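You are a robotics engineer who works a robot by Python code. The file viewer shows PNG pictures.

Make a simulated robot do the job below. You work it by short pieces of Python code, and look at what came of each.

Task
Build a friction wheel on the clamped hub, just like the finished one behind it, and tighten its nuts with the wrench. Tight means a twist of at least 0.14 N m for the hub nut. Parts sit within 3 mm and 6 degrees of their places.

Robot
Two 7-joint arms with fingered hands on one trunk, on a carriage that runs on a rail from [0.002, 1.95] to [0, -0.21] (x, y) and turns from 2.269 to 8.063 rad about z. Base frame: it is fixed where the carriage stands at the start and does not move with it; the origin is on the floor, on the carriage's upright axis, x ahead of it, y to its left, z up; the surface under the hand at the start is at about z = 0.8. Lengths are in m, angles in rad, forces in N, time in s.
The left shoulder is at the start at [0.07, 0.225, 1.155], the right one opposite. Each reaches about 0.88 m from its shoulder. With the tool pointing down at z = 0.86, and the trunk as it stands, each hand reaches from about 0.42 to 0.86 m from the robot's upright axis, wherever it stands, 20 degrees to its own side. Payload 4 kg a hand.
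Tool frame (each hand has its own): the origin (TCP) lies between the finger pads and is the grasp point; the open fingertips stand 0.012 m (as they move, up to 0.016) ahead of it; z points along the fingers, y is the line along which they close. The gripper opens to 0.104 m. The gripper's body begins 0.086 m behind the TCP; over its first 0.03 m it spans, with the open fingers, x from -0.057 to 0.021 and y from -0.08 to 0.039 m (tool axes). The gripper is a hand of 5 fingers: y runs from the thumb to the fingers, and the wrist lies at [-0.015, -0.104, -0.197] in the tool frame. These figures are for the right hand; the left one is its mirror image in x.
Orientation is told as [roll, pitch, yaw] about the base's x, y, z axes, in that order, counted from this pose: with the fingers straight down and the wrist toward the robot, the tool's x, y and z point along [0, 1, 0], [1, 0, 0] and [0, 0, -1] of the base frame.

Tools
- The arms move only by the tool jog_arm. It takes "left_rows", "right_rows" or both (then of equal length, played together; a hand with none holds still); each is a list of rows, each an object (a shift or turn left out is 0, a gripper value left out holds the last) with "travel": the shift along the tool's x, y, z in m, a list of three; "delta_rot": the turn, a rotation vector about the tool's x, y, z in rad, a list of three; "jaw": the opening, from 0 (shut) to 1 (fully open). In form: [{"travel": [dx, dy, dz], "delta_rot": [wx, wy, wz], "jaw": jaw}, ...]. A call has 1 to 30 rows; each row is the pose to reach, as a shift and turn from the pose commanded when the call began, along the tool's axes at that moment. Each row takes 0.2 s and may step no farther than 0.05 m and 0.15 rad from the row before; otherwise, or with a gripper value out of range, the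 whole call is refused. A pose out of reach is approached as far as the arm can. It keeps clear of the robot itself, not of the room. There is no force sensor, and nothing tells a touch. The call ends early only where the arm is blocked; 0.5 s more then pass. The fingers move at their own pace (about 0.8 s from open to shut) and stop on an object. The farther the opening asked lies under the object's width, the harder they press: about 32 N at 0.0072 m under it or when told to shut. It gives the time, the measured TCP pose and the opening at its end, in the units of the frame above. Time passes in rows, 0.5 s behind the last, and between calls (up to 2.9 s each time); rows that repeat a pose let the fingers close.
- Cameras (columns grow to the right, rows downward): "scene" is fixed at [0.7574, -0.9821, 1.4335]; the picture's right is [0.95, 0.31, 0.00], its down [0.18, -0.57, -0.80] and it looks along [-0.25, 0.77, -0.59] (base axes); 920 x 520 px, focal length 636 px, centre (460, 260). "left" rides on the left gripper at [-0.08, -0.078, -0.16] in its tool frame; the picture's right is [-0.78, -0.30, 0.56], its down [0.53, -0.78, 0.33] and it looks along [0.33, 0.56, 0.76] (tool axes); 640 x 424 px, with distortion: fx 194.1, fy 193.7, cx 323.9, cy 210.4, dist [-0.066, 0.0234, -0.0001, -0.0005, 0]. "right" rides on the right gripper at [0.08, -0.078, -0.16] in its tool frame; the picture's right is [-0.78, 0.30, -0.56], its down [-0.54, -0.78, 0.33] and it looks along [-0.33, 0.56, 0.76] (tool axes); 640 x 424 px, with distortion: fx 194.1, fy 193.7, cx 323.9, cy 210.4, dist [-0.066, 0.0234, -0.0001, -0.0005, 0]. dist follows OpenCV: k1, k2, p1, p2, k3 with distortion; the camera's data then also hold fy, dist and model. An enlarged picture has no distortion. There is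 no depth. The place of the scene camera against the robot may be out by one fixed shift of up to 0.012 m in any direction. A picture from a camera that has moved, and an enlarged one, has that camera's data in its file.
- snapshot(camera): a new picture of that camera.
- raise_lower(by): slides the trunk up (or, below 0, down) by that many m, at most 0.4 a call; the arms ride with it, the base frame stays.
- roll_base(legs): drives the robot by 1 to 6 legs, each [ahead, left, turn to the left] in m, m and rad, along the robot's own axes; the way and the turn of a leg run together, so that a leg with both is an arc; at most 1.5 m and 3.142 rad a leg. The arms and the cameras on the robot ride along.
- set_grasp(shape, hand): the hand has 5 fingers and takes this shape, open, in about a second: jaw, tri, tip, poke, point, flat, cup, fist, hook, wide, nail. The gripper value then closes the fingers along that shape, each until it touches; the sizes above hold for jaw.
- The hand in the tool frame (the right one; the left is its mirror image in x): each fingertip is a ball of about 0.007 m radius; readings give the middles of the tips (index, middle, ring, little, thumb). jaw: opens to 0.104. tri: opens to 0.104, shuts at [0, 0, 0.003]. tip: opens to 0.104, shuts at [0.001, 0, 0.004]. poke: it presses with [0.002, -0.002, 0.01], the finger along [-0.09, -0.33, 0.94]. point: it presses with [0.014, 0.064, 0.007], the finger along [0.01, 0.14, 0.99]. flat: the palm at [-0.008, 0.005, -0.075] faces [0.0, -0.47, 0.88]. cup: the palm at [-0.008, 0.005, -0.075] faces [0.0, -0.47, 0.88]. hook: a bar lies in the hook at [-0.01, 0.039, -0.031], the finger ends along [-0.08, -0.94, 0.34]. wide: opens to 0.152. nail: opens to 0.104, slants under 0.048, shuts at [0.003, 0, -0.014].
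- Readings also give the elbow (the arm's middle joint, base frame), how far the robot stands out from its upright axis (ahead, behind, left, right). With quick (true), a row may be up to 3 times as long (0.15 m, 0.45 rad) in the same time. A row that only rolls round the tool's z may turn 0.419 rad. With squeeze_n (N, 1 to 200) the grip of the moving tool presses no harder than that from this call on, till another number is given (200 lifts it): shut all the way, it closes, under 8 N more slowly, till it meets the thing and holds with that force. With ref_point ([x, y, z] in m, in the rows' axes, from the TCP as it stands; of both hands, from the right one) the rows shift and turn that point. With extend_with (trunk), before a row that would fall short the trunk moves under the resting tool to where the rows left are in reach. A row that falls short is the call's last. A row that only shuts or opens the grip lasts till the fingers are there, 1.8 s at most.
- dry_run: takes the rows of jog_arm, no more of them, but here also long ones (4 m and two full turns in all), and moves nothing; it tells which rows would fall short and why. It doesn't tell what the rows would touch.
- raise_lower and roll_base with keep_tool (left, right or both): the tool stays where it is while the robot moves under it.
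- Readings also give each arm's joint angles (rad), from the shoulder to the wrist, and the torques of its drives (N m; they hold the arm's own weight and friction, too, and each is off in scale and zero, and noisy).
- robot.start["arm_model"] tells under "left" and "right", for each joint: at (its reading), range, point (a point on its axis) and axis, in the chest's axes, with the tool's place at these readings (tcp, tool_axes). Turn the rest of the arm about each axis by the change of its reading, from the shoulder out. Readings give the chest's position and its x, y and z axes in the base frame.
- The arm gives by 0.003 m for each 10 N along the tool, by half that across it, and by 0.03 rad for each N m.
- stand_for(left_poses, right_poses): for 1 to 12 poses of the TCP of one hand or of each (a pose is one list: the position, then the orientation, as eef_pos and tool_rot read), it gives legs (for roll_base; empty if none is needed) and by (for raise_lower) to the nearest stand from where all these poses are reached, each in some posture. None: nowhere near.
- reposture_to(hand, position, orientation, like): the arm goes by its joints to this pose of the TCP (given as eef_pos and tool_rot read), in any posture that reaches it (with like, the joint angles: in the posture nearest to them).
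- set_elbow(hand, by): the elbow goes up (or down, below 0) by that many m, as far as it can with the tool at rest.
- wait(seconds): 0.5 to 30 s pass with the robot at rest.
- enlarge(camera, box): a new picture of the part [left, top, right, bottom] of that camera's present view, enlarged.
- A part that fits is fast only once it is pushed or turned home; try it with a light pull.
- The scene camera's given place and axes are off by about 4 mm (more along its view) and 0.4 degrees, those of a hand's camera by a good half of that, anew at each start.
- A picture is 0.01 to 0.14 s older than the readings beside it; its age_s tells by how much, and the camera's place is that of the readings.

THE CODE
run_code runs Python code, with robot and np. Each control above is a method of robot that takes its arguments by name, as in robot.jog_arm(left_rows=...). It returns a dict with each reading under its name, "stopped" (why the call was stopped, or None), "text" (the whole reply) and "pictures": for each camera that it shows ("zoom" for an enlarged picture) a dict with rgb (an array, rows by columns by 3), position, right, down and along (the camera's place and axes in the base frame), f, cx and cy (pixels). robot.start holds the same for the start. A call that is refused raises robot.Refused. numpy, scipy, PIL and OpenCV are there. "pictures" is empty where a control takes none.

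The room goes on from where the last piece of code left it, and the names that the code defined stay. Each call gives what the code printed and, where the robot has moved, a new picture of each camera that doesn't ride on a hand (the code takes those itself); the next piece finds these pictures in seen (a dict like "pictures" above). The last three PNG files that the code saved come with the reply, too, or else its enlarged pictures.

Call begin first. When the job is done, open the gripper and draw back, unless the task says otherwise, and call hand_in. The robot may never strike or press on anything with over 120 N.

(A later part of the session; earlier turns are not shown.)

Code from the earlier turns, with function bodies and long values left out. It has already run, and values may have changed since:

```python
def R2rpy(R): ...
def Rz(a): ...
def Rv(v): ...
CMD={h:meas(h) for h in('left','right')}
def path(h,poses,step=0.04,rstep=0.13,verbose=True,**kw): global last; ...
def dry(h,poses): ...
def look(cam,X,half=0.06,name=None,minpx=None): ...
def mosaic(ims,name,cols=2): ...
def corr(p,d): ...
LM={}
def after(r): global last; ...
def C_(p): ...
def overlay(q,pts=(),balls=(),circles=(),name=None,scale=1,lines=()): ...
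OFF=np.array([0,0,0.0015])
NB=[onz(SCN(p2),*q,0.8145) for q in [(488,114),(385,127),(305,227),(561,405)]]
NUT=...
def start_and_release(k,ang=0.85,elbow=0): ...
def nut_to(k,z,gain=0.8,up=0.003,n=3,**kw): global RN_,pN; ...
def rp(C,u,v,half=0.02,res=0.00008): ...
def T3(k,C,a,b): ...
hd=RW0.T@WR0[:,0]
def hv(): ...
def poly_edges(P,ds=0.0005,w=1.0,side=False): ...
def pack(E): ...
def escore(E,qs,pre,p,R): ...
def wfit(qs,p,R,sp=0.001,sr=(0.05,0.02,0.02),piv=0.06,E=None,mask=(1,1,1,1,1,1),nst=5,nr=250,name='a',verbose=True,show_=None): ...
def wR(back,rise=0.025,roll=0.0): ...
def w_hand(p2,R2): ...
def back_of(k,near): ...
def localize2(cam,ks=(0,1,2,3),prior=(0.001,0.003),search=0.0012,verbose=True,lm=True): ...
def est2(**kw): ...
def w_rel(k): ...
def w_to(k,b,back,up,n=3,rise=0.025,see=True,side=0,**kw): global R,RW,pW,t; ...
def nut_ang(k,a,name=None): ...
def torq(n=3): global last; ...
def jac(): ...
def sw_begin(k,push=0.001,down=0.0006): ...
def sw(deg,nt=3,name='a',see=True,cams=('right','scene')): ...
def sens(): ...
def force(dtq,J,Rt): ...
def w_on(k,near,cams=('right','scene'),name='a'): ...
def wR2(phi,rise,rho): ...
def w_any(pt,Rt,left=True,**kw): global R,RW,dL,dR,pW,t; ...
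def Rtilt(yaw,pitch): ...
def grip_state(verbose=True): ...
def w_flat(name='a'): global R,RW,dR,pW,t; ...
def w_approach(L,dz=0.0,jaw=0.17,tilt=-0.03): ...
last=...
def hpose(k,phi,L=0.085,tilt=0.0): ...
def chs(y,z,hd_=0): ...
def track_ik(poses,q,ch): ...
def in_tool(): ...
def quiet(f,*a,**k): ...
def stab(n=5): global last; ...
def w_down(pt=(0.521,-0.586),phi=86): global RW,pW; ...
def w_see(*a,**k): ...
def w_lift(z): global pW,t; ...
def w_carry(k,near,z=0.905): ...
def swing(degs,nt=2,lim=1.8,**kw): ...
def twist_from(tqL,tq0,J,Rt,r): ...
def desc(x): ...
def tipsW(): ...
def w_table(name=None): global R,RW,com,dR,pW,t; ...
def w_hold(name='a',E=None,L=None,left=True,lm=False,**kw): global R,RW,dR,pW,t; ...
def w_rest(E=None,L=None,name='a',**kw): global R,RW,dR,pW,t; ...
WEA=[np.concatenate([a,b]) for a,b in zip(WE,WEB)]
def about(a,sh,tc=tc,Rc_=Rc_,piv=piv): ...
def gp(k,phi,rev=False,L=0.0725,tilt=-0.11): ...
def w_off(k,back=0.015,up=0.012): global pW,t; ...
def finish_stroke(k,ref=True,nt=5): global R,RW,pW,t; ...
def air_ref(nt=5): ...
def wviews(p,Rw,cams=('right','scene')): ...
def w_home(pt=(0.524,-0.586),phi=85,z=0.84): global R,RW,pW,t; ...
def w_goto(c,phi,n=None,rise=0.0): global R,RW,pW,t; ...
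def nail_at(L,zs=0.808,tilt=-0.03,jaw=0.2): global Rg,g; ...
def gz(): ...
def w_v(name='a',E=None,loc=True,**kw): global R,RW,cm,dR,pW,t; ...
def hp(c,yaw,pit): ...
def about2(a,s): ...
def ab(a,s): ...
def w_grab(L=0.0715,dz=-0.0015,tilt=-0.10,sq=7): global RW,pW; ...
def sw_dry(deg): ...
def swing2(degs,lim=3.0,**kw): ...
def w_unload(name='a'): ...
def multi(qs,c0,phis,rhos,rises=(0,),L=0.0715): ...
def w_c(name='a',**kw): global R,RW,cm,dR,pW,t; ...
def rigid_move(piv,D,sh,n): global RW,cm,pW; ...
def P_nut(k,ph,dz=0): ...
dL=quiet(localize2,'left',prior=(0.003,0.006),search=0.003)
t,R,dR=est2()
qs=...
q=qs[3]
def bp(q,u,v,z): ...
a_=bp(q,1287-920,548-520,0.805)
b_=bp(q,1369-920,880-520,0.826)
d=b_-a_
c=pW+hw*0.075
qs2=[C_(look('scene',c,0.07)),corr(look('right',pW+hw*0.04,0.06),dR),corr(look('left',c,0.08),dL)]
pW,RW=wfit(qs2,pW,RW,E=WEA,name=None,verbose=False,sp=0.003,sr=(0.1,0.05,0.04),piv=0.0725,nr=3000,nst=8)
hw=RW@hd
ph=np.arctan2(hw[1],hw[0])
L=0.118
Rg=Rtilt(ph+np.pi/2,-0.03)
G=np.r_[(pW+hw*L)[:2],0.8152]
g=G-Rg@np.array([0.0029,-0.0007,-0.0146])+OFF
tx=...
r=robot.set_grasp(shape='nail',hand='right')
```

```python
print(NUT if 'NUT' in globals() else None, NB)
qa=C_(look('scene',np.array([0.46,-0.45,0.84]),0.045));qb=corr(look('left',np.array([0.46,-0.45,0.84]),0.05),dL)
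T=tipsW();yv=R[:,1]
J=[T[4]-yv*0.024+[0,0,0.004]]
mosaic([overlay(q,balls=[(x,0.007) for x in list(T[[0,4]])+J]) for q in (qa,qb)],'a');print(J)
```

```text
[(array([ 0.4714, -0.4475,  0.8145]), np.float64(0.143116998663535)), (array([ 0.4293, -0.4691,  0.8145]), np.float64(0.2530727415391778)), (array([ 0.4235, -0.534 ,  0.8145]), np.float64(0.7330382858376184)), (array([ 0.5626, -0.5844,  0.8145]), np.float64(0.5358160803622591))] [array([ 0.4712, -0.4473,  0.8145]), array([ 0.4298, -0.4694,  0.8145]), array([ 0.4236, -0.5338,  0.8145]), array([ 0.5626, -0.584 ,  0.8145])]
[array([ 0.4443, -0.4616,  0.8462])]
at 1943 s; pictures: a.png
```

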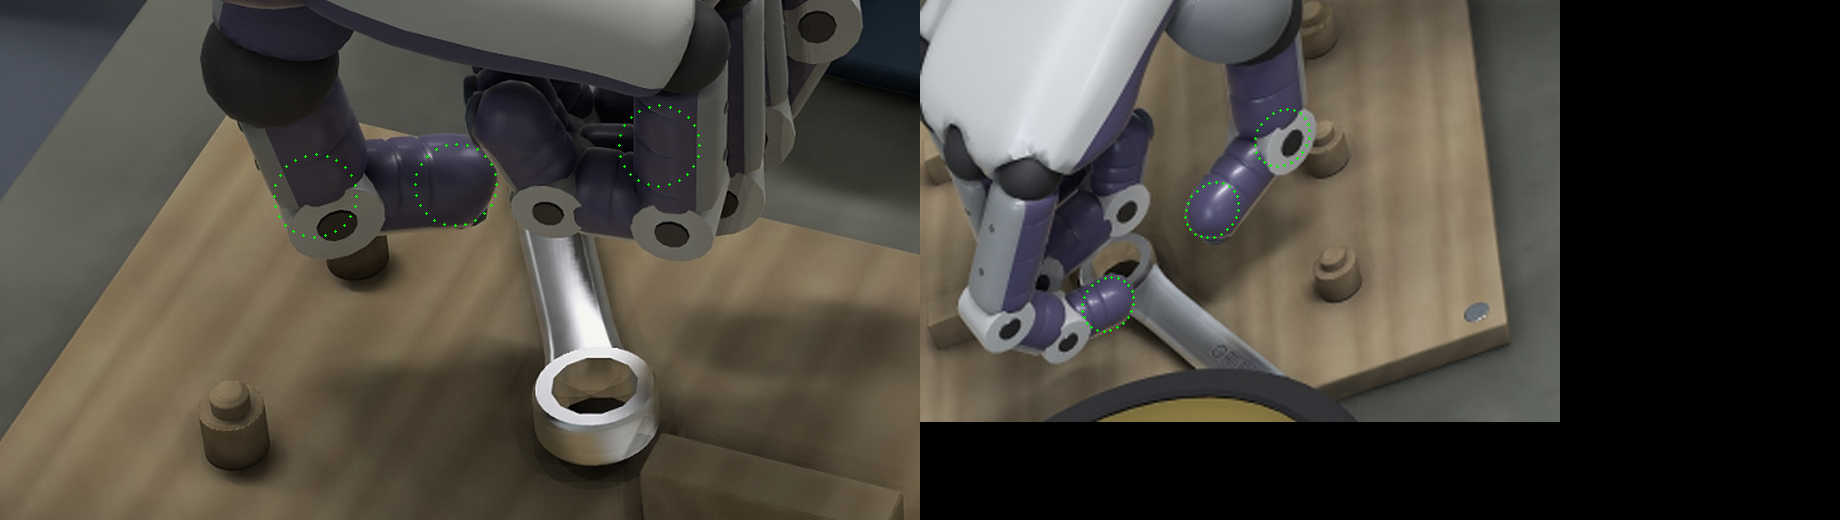

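```python
print('peg2 top',bp(qa,230,392,0.8235),bp(qb,1325-920,128,0.8235));print('peg1 top',bp(qb,1335-920,254,0.8235))
def tri2(q1,uv1,q2,uv2):
    A=np.zeros((3,3));b=np.zeros(3)
    for q,(u,v) in ((q1,uv1),(q2,uv2)):
        d=q['along']+q['right']*(u-q['cx'])/q['f']+q['down']*(v-q['cy'])/q['f'];d/=np.linalg.norm(d);M=np.eye(3)-np.outer(d,d);A+=M;b+=M@q['position']
    return np.linalg.solve(A,b)
print(tri2(qa,(230,392),qb,(1325-920,128)))
print('thumb joint S side',bp(qa,337,225,0.846),'N side',bp(qb,1292-920,142,0.846))
```

```text
peg2 top [ 0.4389 -0.4888  0.8235] [ 0.436  -0.4834  0.8235]
peg1 top [ 0.4367 -0.436   0.8235]
[ 0.4368 -0.4863  0.8205]
thumb joint S side [ 0.4508 -0.4667  0.846 ] N side [ 0.442  -0.4591  0.846 ]
at 1943 s; pictures: none, as the robot has not moved
```

```python
hw=RW@hd;G=np.r_[(pW+hw*0.118)[:2],0.8152];g=CMD['right'][0]+G-tipsW()[[0,4]].mean(0)
path('right',[(g+[0,0,0.005],Rg,None,4),(g,Rg,None,2)]);print(last['right_joint torques'])
w_v(None,E=WEA,sr=(0.02,0.01,0.02),nr=600,nst=4);print(np.round(tipsW()[[0,4]],4))
```

```text
right t 1944.9 p [ 0.4808 -0.4396  0.8044] rpy [ 0.003 -0.031  0.57 ] open 0.0197 err mm [1.  1.7 0. ] er [ 0.003  0.001 -0.004] q [1.082, 0.981, -1.293, 0.826, 2.14, -0.997, -1.286] 
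[14.16, 6.97, 6.94, 0.32, 0.69, 0.23, 0.07]
t 1945 jaw [ 0.4145 -0.3406  0.8052] com [ 0.454  -0.4013  0.8095] phi -56.9 rise 5.5 rho -2.0 tips [[45.7, 17.8, 2.8], [60.3, -7.1, 34.5], [46.2, -18.0, 1.6]]
[[ 0.4936 -0.4295  0.8161]
 [ 0.4639 -0.4495  0.8162]]
at 1945 s; pictures: scene, 9037_zoom.png, 9039_zoom.png, 9041_zoom.png
```

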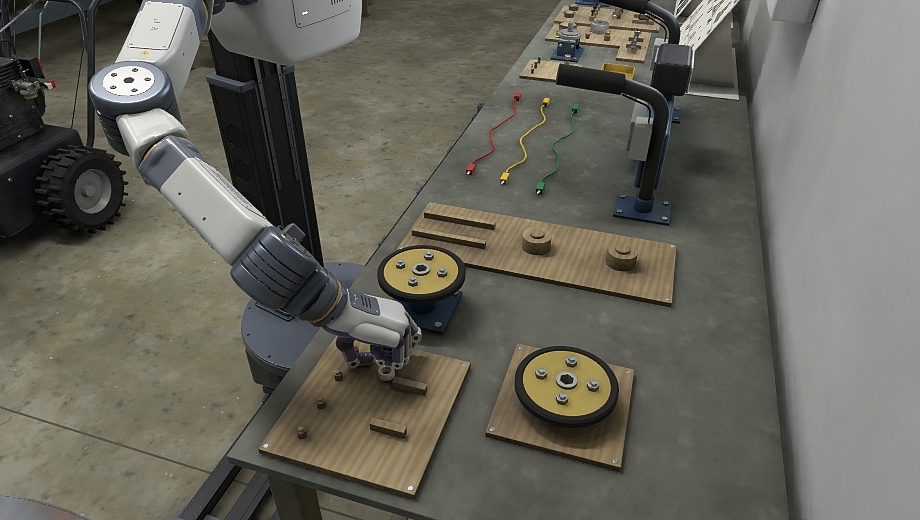

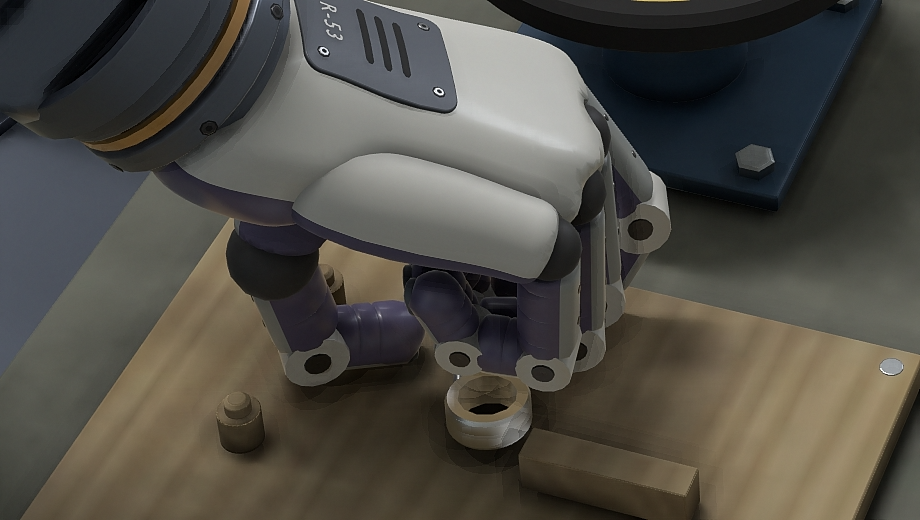

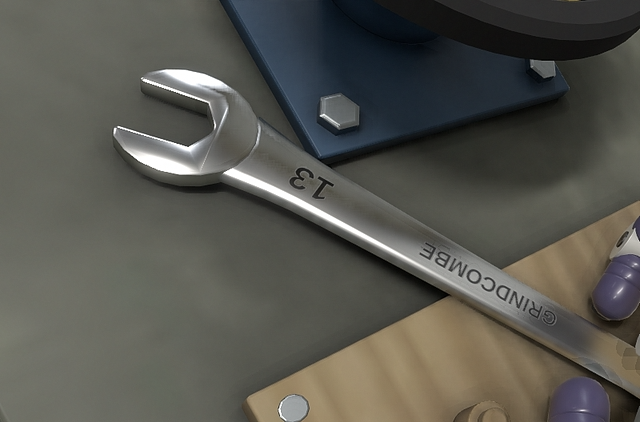

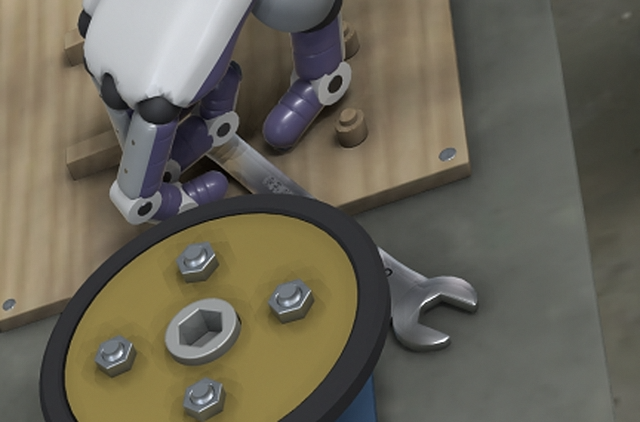

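```python
g=g-[0,0,0.001]
path('right',[(g,Rg,None,2),(g,Rg,0.0,1),(g,Rg,None,4)],squeeze_n=5);print(last['right_joint torques'])
w_v(None,E=WEA,sr=(0.06,0.02,0.02),nr=600,nst=4)
path('right',[(g+[0,0,0.008],Rg,None,3)])
Dq=Rv(np.cross(RW@hd,[0,0,1])*0.06);RW=Dq@RW
w_v(E=WEA,sr=(0.08,0.04,0.02))
```

```text
right t 1947.0 p [ 0.4803 -0.4391  0.8037] rpy [ 0.001 -0.029  0.572] open 0.0072 err mm [0.5 2.2 0.3] er [ 0.     0.001 -0.002] q [1.08, 0.979, -1.293, 0.824, 2.14, -0.997, -1.288] 
[14.83, 6.48, 6.39, -0.23, 0.74, 0.11, 0.03]
t 1947 jaw [ 0.4148 -0.3395  0.8095] com [ 0.4526 -0.4014  0.8099] phi -58.6 rise 2.4 rho 0.2 tips [[44.4, 13.3, 3.9], [59.4, -2.0, 43.8], [44.8, -11.5, 5.2]]
right t 1948.0 p [ 0.4808 -0.4397  0.8098] rpy [ 0.001 -0.029  0.572] open 0.0073 err mm [ 1.   1.6 -1.6] er [ 0.     0.001 -0.002] q [1.091, 0.988, -1.292, 0.84, 2.131, -1.004, -1.274] 
t 1948 jaw [ 0.4159 -0.3404  0.8056] com [ 0.4534 -0.4021  0.8127] phi -58.7 rise 7.6 rho 0.8 tips [[44.6, 11.5, 4.7], [62.2, -1.3, 45.4], [45.6, -10.3, 5.5]]
at 1948 s; pictures: scene, a.png
```

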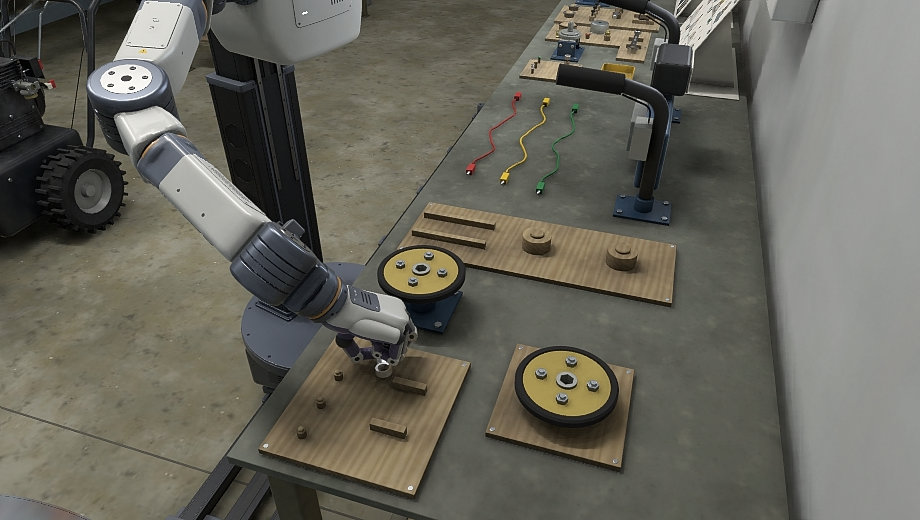

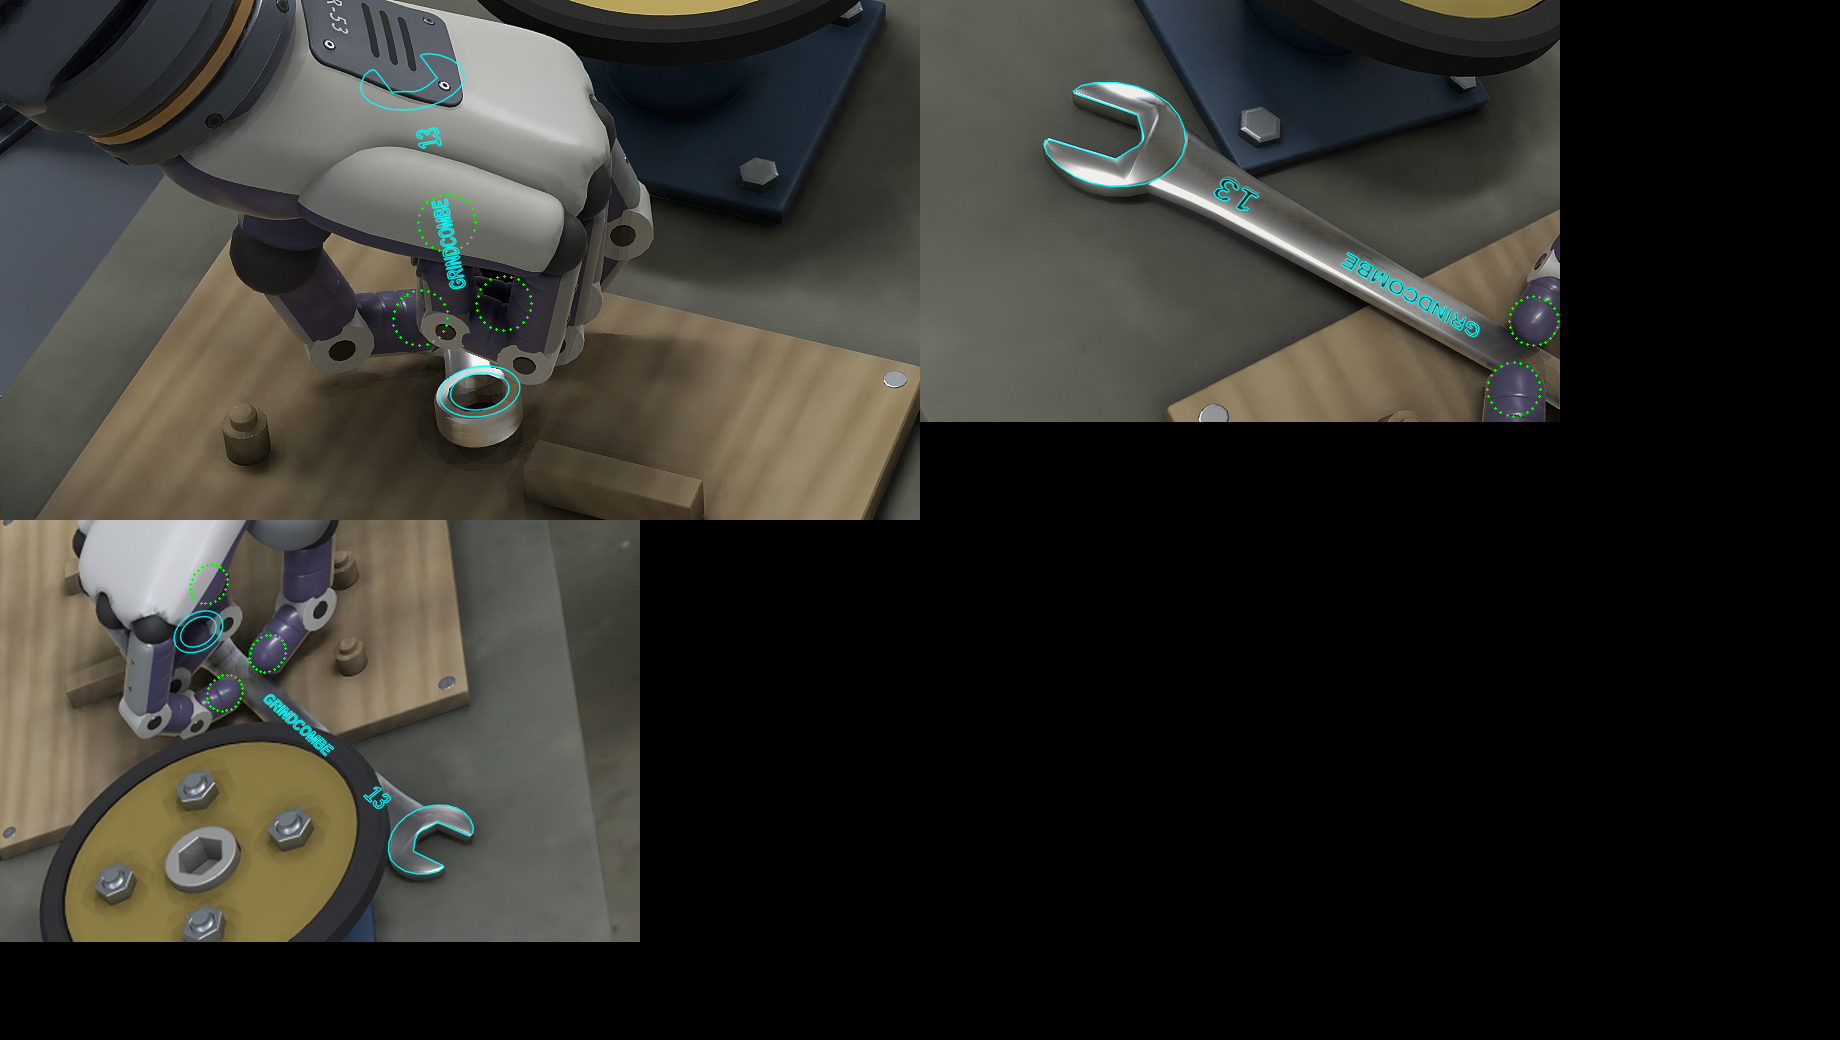

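```python
qa=C_(look('scene',t+[0.01,0,0.025],0.04));qb=corr(look('left',t+[0.01,0,0.025],0.05),dL)
mosaic([qa,qb],'a');print(np.round(np.array(last['right_fingertips']),4))
```

```text
[[ 0.0032  0.0092 -0.0141]
 [-0.0087 -0.0033 -0.0569]
 [-0.0248 -0.0054 -0.0639]
 [-0.0369 -0.0058 -0.0687]
 [ 0.0028 -0.0126 -0.0153]]
at 1948 s; pictures: a.png
```

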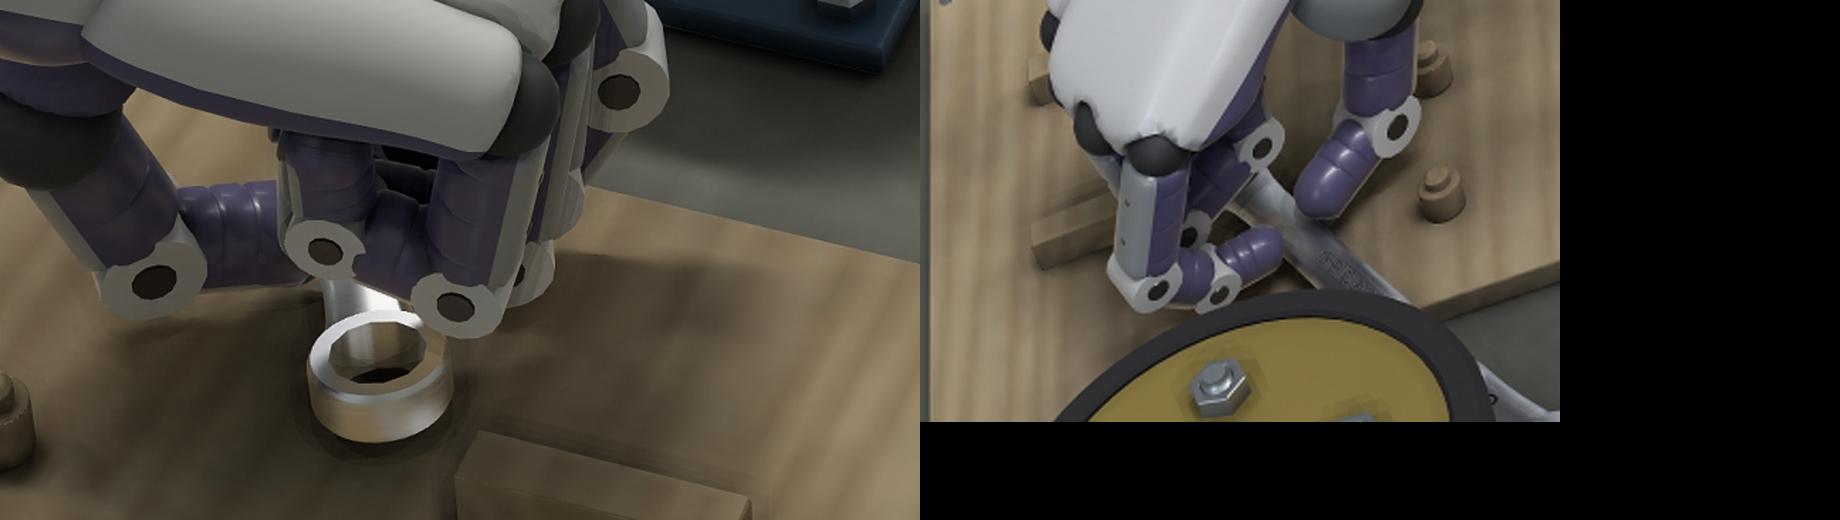

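```python
def on_x(q,u,v,x):
    d=q['along']+q['right']*(u-q['cx'])/q['f']+q['down']*(v-q['cy'])/q['f'];o=R.T@(q['position']-t);d=R.T@d;return np.round((o+d*(x-o[0])/d[0])*1000,1)
print('little PIP',on_x(qa,455,307,-0.047),'little DIP',on_x(qa,323,251,-0.045))
print('ring PIP',on_x(qa,513,272,-0.034))
print('thumb IP',on_x(qa,154,282,-0.006),on_x(qb,1397-920,125,0.010))
print('index PIP',on_x(qb,1157-920,290,0.013),'DIP',on_x(qb,1219-920,294,0.011),on_x(qa,619,92,0.0))
print('middle PIP',on_x(qb,1189-920,236,-0.003),'DIP',on_x(qb,1262-920,147,-0.002))
```

```text
little PIP [-47.    7.8 -41.4] little DIP [-45.  -10.  -56.1]
ring PIP [-34.   18.2 -33. ]
thumb IP [ -6.  -33.7 -18.3] [ 10.  -34.4 -23.5]
index PIP [ 13.   44.  -38.7] DIP [ 11.   27.4 -18.4] [  0.   41.3 -32.5]
middle PIP [ -3.   24.4 -30.5] DIP [ -2.   -2.4 -39.9]
at 1948 s; pictures: none, as the robot has not moved
```

```python
Fn=np.array([0.003,-0.0017,-0.0147])
def nail_to(pts,n=6,jaw=None):
    tc,Rc_=CMD['right'];e=tc-t;P=[]
    for x,y,z,psi in pts:
        Rn=Rtilt(np.radians(psi),-0.03);P.append((np.array([x,y,z])-Rn@Fn+e,Rn,jaw,n))
    tx=dry('right',[(p[0],p[1],None,1) for p in P])
    if 'short' in tx: print(tx[:300]);return False
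    return path('right',P)
print(t+R@Fn)
nail_to([(0.478,-0.441,0.827,32.5)],3)
quiet(w_v,None,E=WEA,sr=(0.08,0.04,0.02),nr=600,nst=4)
nail_to([(0.477,-0.475,0.827,30)],10);pW=pW+[0,-0.034,0]
w_v(E=WEA,sr=(0.08,0.04,0.08),sp=0.002,piv=0.118)
```

```text
[ 0.4768 -0.4394  0.8237]
right t 1948.9 p [ 0.4815 -0.4427  0.8139] rpy [ 0.    -0.032  0.571] open 0.0073 err mm [ 0.5  0.2 -0.7] er [ 0.001 -0.002  0.004] q [1.1, 0.988, -1.29, 0.833, 2.128, -1.014, -1.272] 
right t 1951.3 p [ 0.481  -0.4755  0.8138] rpy [ 0.002 -0.032  0.526] open 0.0071 err mm [ 0.4  1.  -0.5] er [ 0.003 -0.001  0.002] q [1.115, 0.923, -1.253, 0.628, 2.138, -1.084, -1.353] 
t 1951 jaw [ 0.4229 -0.3716  0.8063] com [ 0.4564 -0.4354  0.8149] phi -62.3 rise 8.9 rho 2.5 tips [[44.6, 11.8, 4.2], [63.5, 0.2, 44.7], [46.0, -10.0, 5.5]]
at 1951 s; pictures: scene, a.png
```

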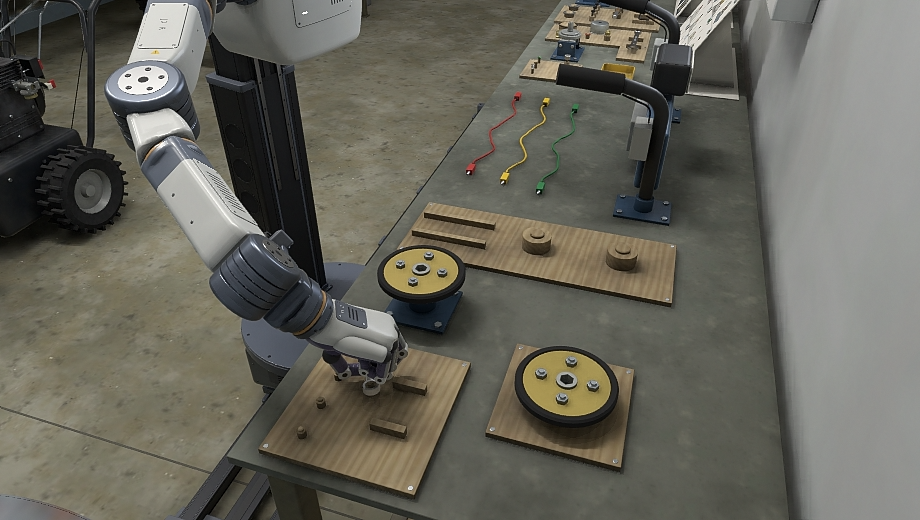

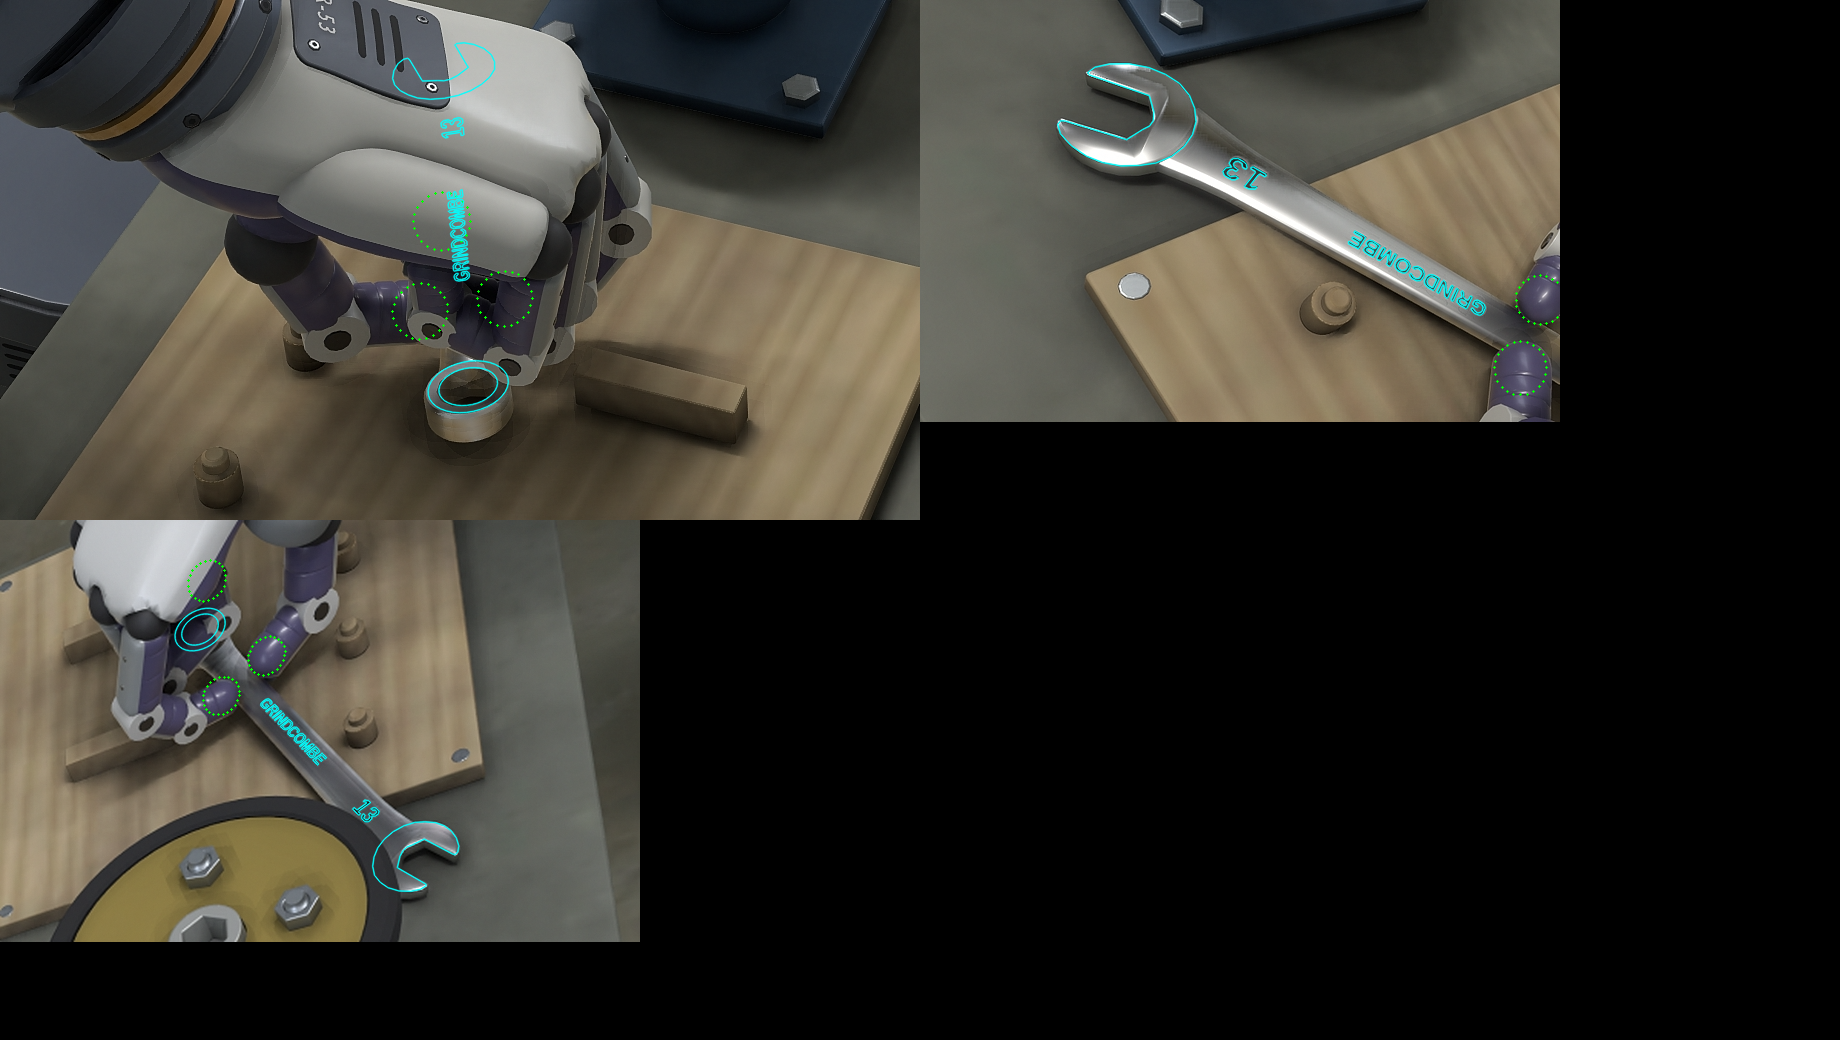

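```python
ok=nail_to([(0.484,-0.497,0.827,26),(0.487,-0.502,0.826,11)],7)
if ok:
    RW=wR2(np.radians(-77),0.10,0);pW=np.array([0.487,-0.502,0.8235])-RW@hd*0.118
    w_v(E=WEA,sr=(0.08,0.06,0.12),sp=0.002,piv=0.118,nr=3000)
```

```text
right t 1954.3 p [ 0.4898 -0.5042  0.8141] rpy [ 0.005 -0.031  0.196] open 0.0061 err mm [0.4 1.3 0.5] er [ 0.005 -0.     0.004] q [1.141, 0.977, -1.361, 0.716, 2.121, -0.85, -1.023] 
t 1954 jaw [ 0.4526 -0.3897  0.8123] com [ 0.4728 -0.4592  0.8171] phi -74.6 rise 5.7 rho 23.1 tips [[45.4, 13.6, 0.4], [61.1, 16.1, 42.7], [45.9, -7.2, 8.1]]
at 1954 s; pictures: scene, a.png
```

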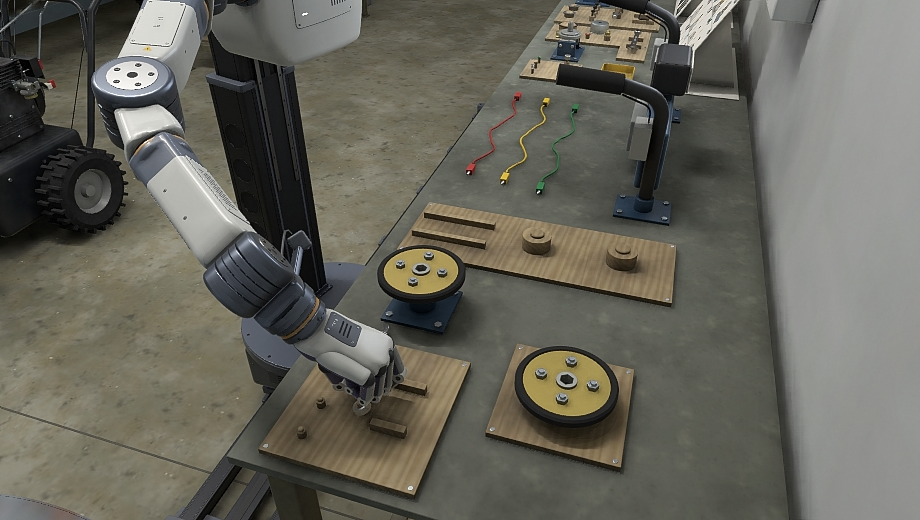

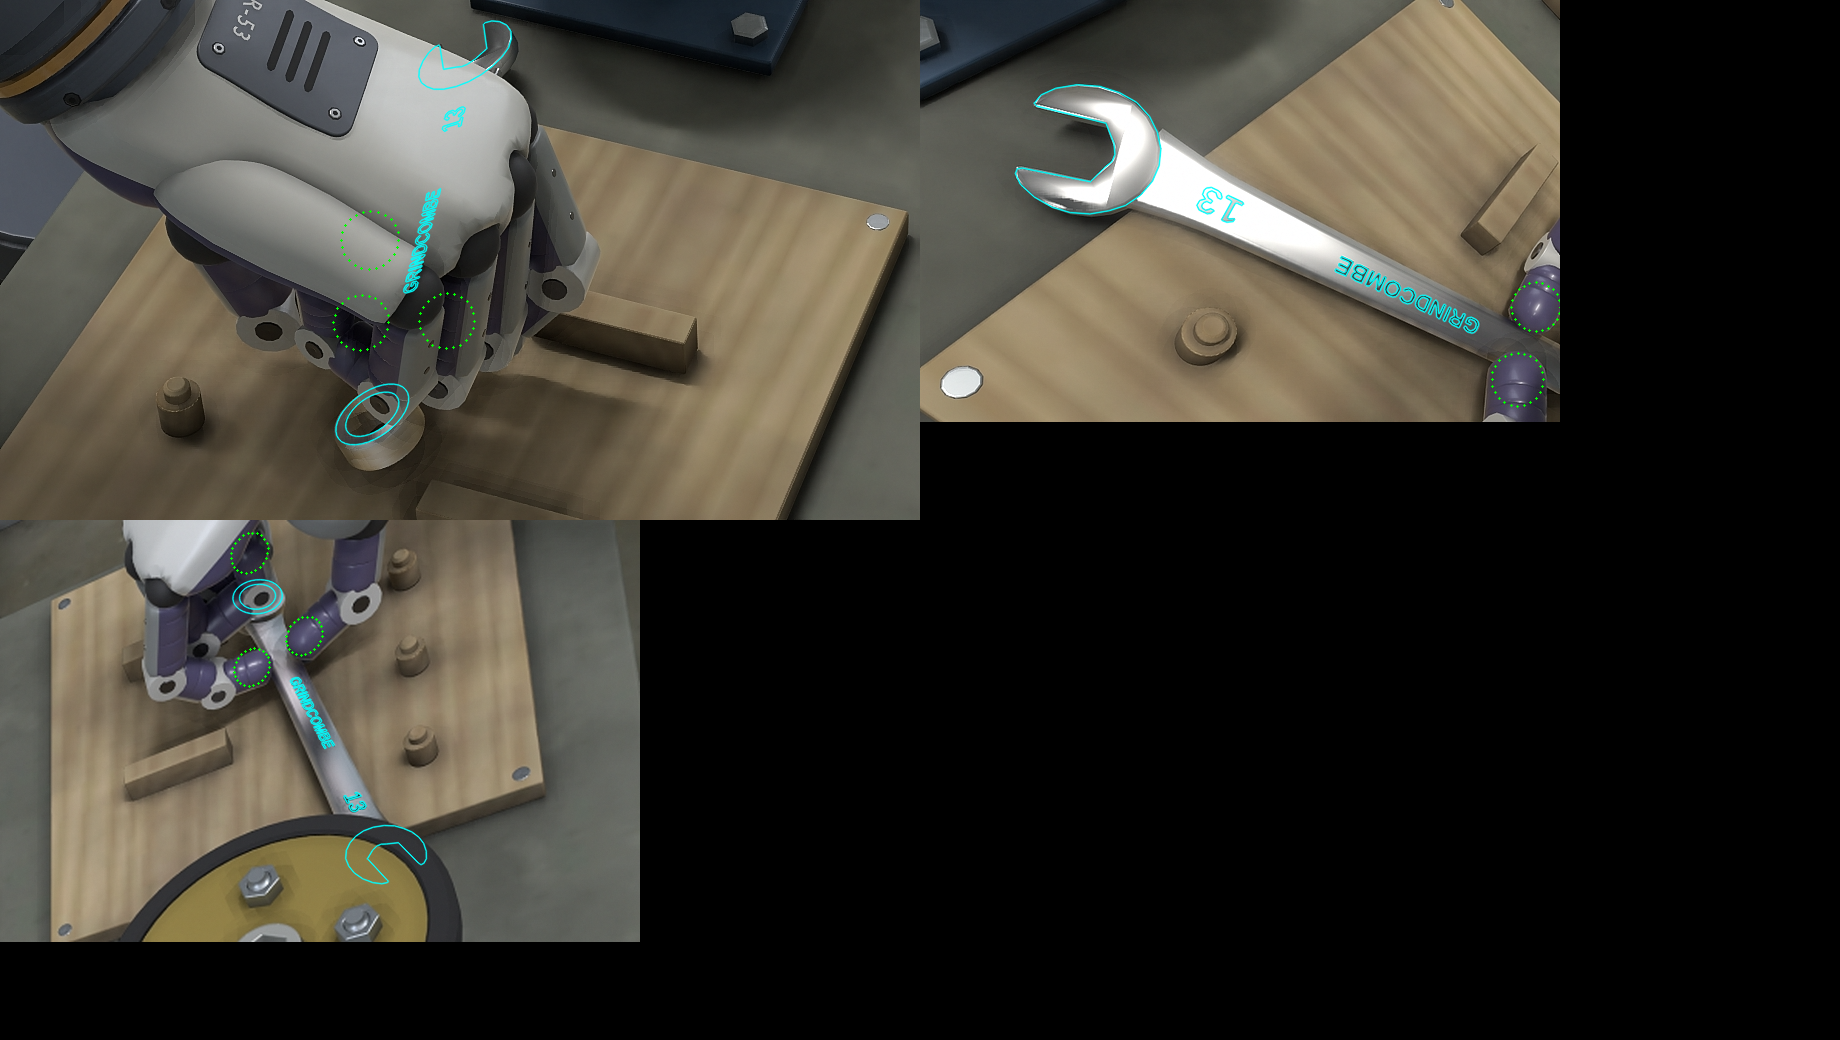

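```python
nail_to([(0.486,-0.503,0.8175,13)],4)
tc,Rc_=CMD['right'];path('right',[(tc,Rc_,0.12,2),(tc,Rc_,0.18,1)],verbose=False)
RW=wR2(np.radians(-75),0.0,0.0);pW=np.r_[pW[:2],0.8135]
w_v(E=WEA,sr=(0.1,0.05,0.06),sp=0.002,piv=0.06,nr=3000)
```

```text
right t 1955.4 p [ 0.4885 -0.5047  0.8071] rpy [ 0.005 -0.03   0.225] open 0.0063 err mm [-0.4  1.9  2.4] er [ 0.005  0.001 -0.002] q [1.126, 0.946, -1.337, 0.651, 2.142, -0.88, -1.094] 
t 1957 jaw [ 0.4547 -0.3897  0.8123] com [ 0.473  -0.4598  0.8112] phi -75.4 rise 1.2 rho 0.2 tips [[46.4, 20.9, 3.6], [57.7, -1.4, 37.1], [46.4, -13.1, 3.8]]
at 1957 s; pictures: scene, a.png
```

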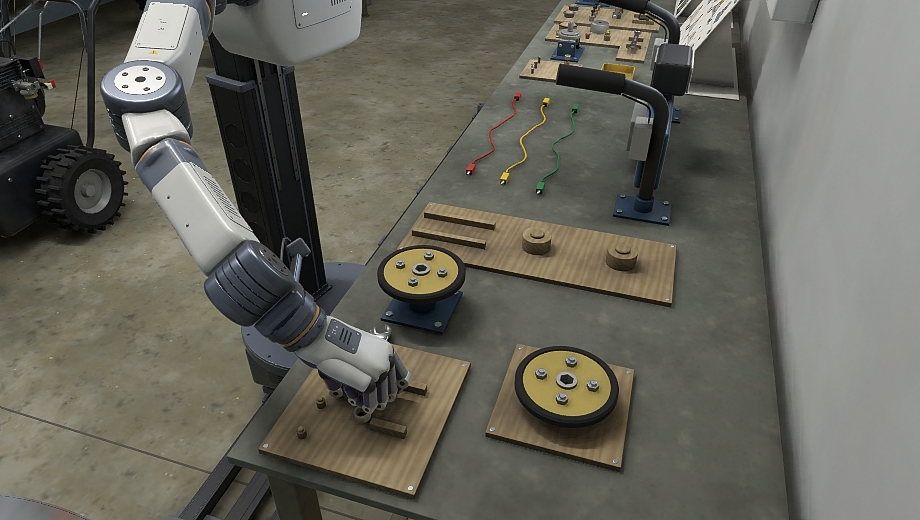

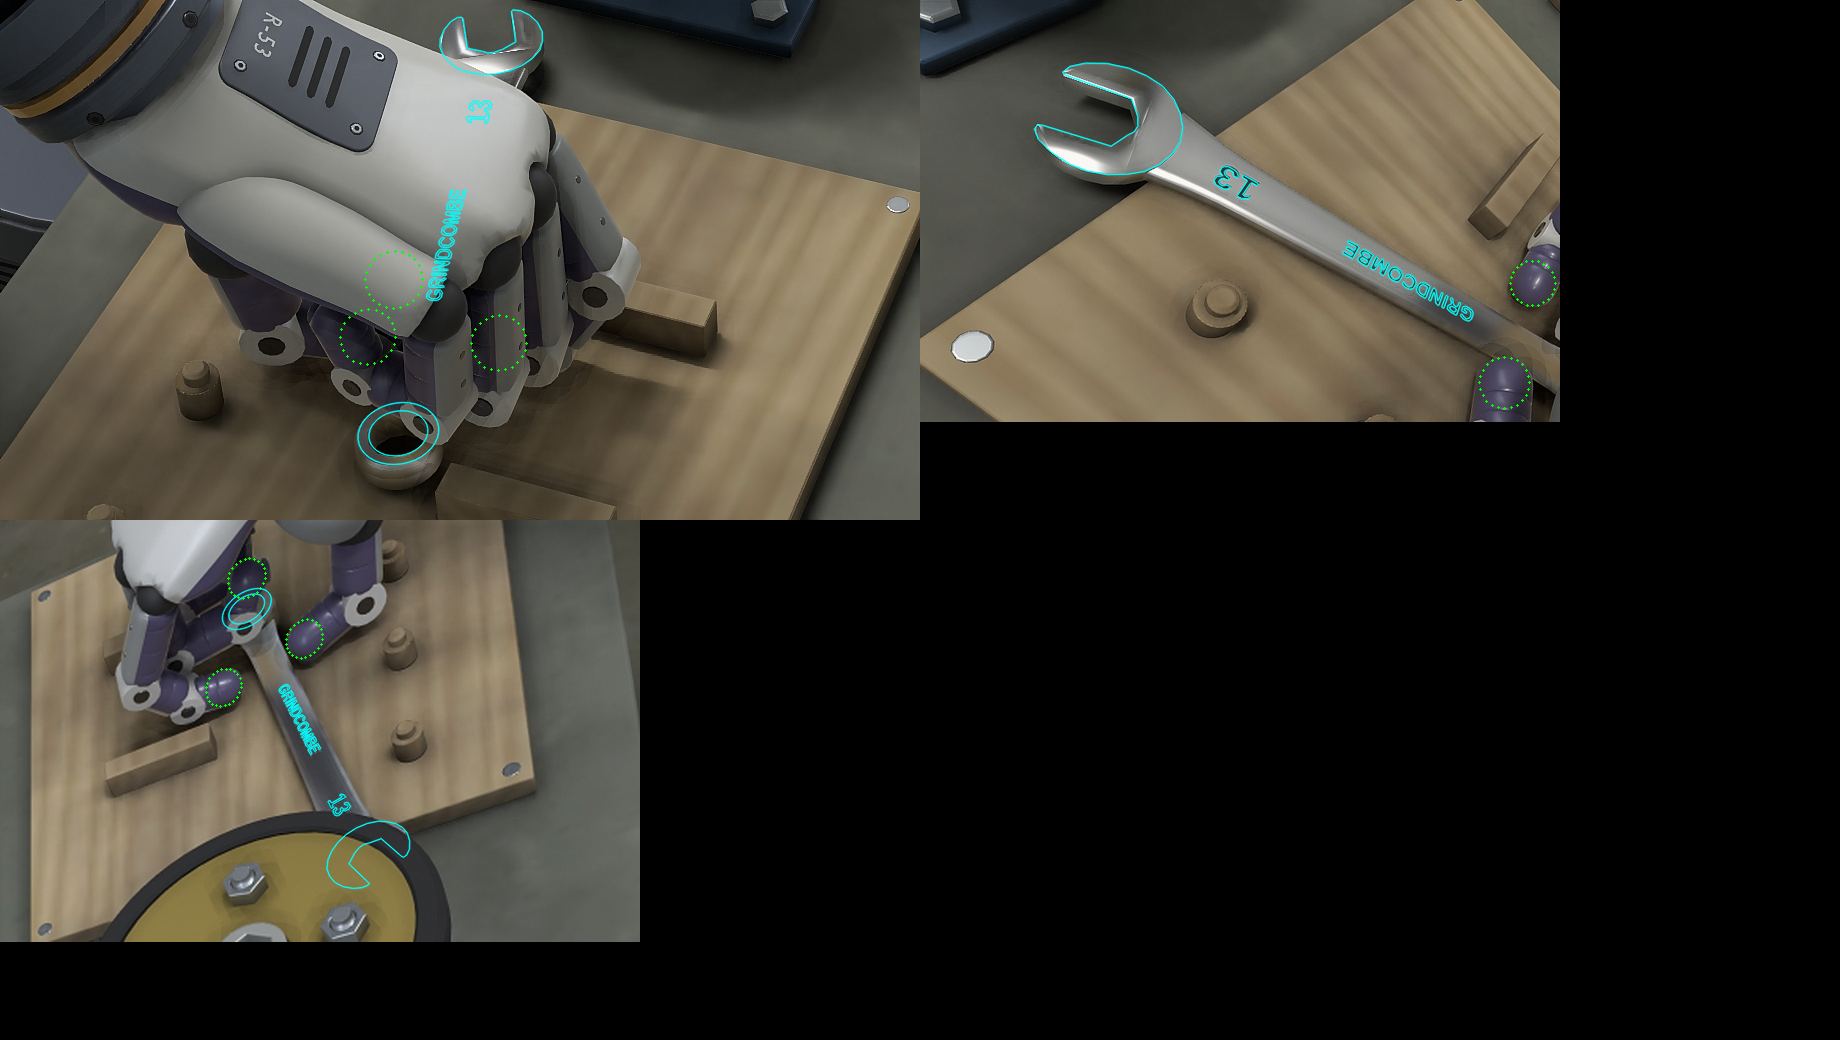

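```python
tc,Rc_=CMD['right'];path('right',[(tc+[0,0,0.022],Rc_,0.2,3)],verbose=False)
nail_at(0.068)
w_v(E=WEA,sr=(0.02,0.01,0.02),nr=600,nst=4);print(np.round(tipsW()[[0,4]],4))
for psi in (0,8,14):
    Rn=Rtilt(np.radians(psi),-0.03);print(psi,dry('right',[(np.array([0.528,-0.506,0.85])-Rn@Fn,Rn,None,1),(np.array([0.528,-0.506,0.825])-Rn@Fn,Rn,None,1)]).split('\n')[0][:200])
```

```text
t 1960 jaw [ 0.4546 -0.3897  0.8129] com [ 0.473  -0.4599  0.8115] phi -75.3 rise 1.0 rho 0.9 tips [[-5.0, 19.0, 26.8], [7.7, -2.9, 61.0], [-4.0, -17.4, 28.6]]
right t 1961.3 p [ 0.4739 -0.4575  0.8022] rpy [ 0.001 -0.03   0.257] open 0.0207 err mm [ 0.5  0.9 -1. ] er [0.001 0.    0.002] q [1.072, 1.089, -1.358, 1.012, 2.042, -0.745, -0.902] 
[13.29, 6.88, 7.91, -0.2, 0.61, 0.5, 0.03]
t 1961 jaw [ 0.4549 -0.3898  0.8122] com [ 0.4731 -0.46    0.8113] phi -75.5 rise 1.3 rho 0.3 tips [[-4.9, 18.8, 3.1], [8.1, -3.5, 37.0], [-3.8, -17.7, 4.4]]
[[ 0.49   -0.4505  0.8144]
 [ 0.455  -0.4607  0.8155]]
0 every row is in reach
8 every row is in reach
14 right hand would fall short: row 2 (row 2: the arm is stretched; short by 0.009 m and 0.0 rad; the last pose is in reach with the trunk moved by -0.05 m; with extend_with the robot looks for a place f
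at 1961 s; pictures: scene, a.png
```

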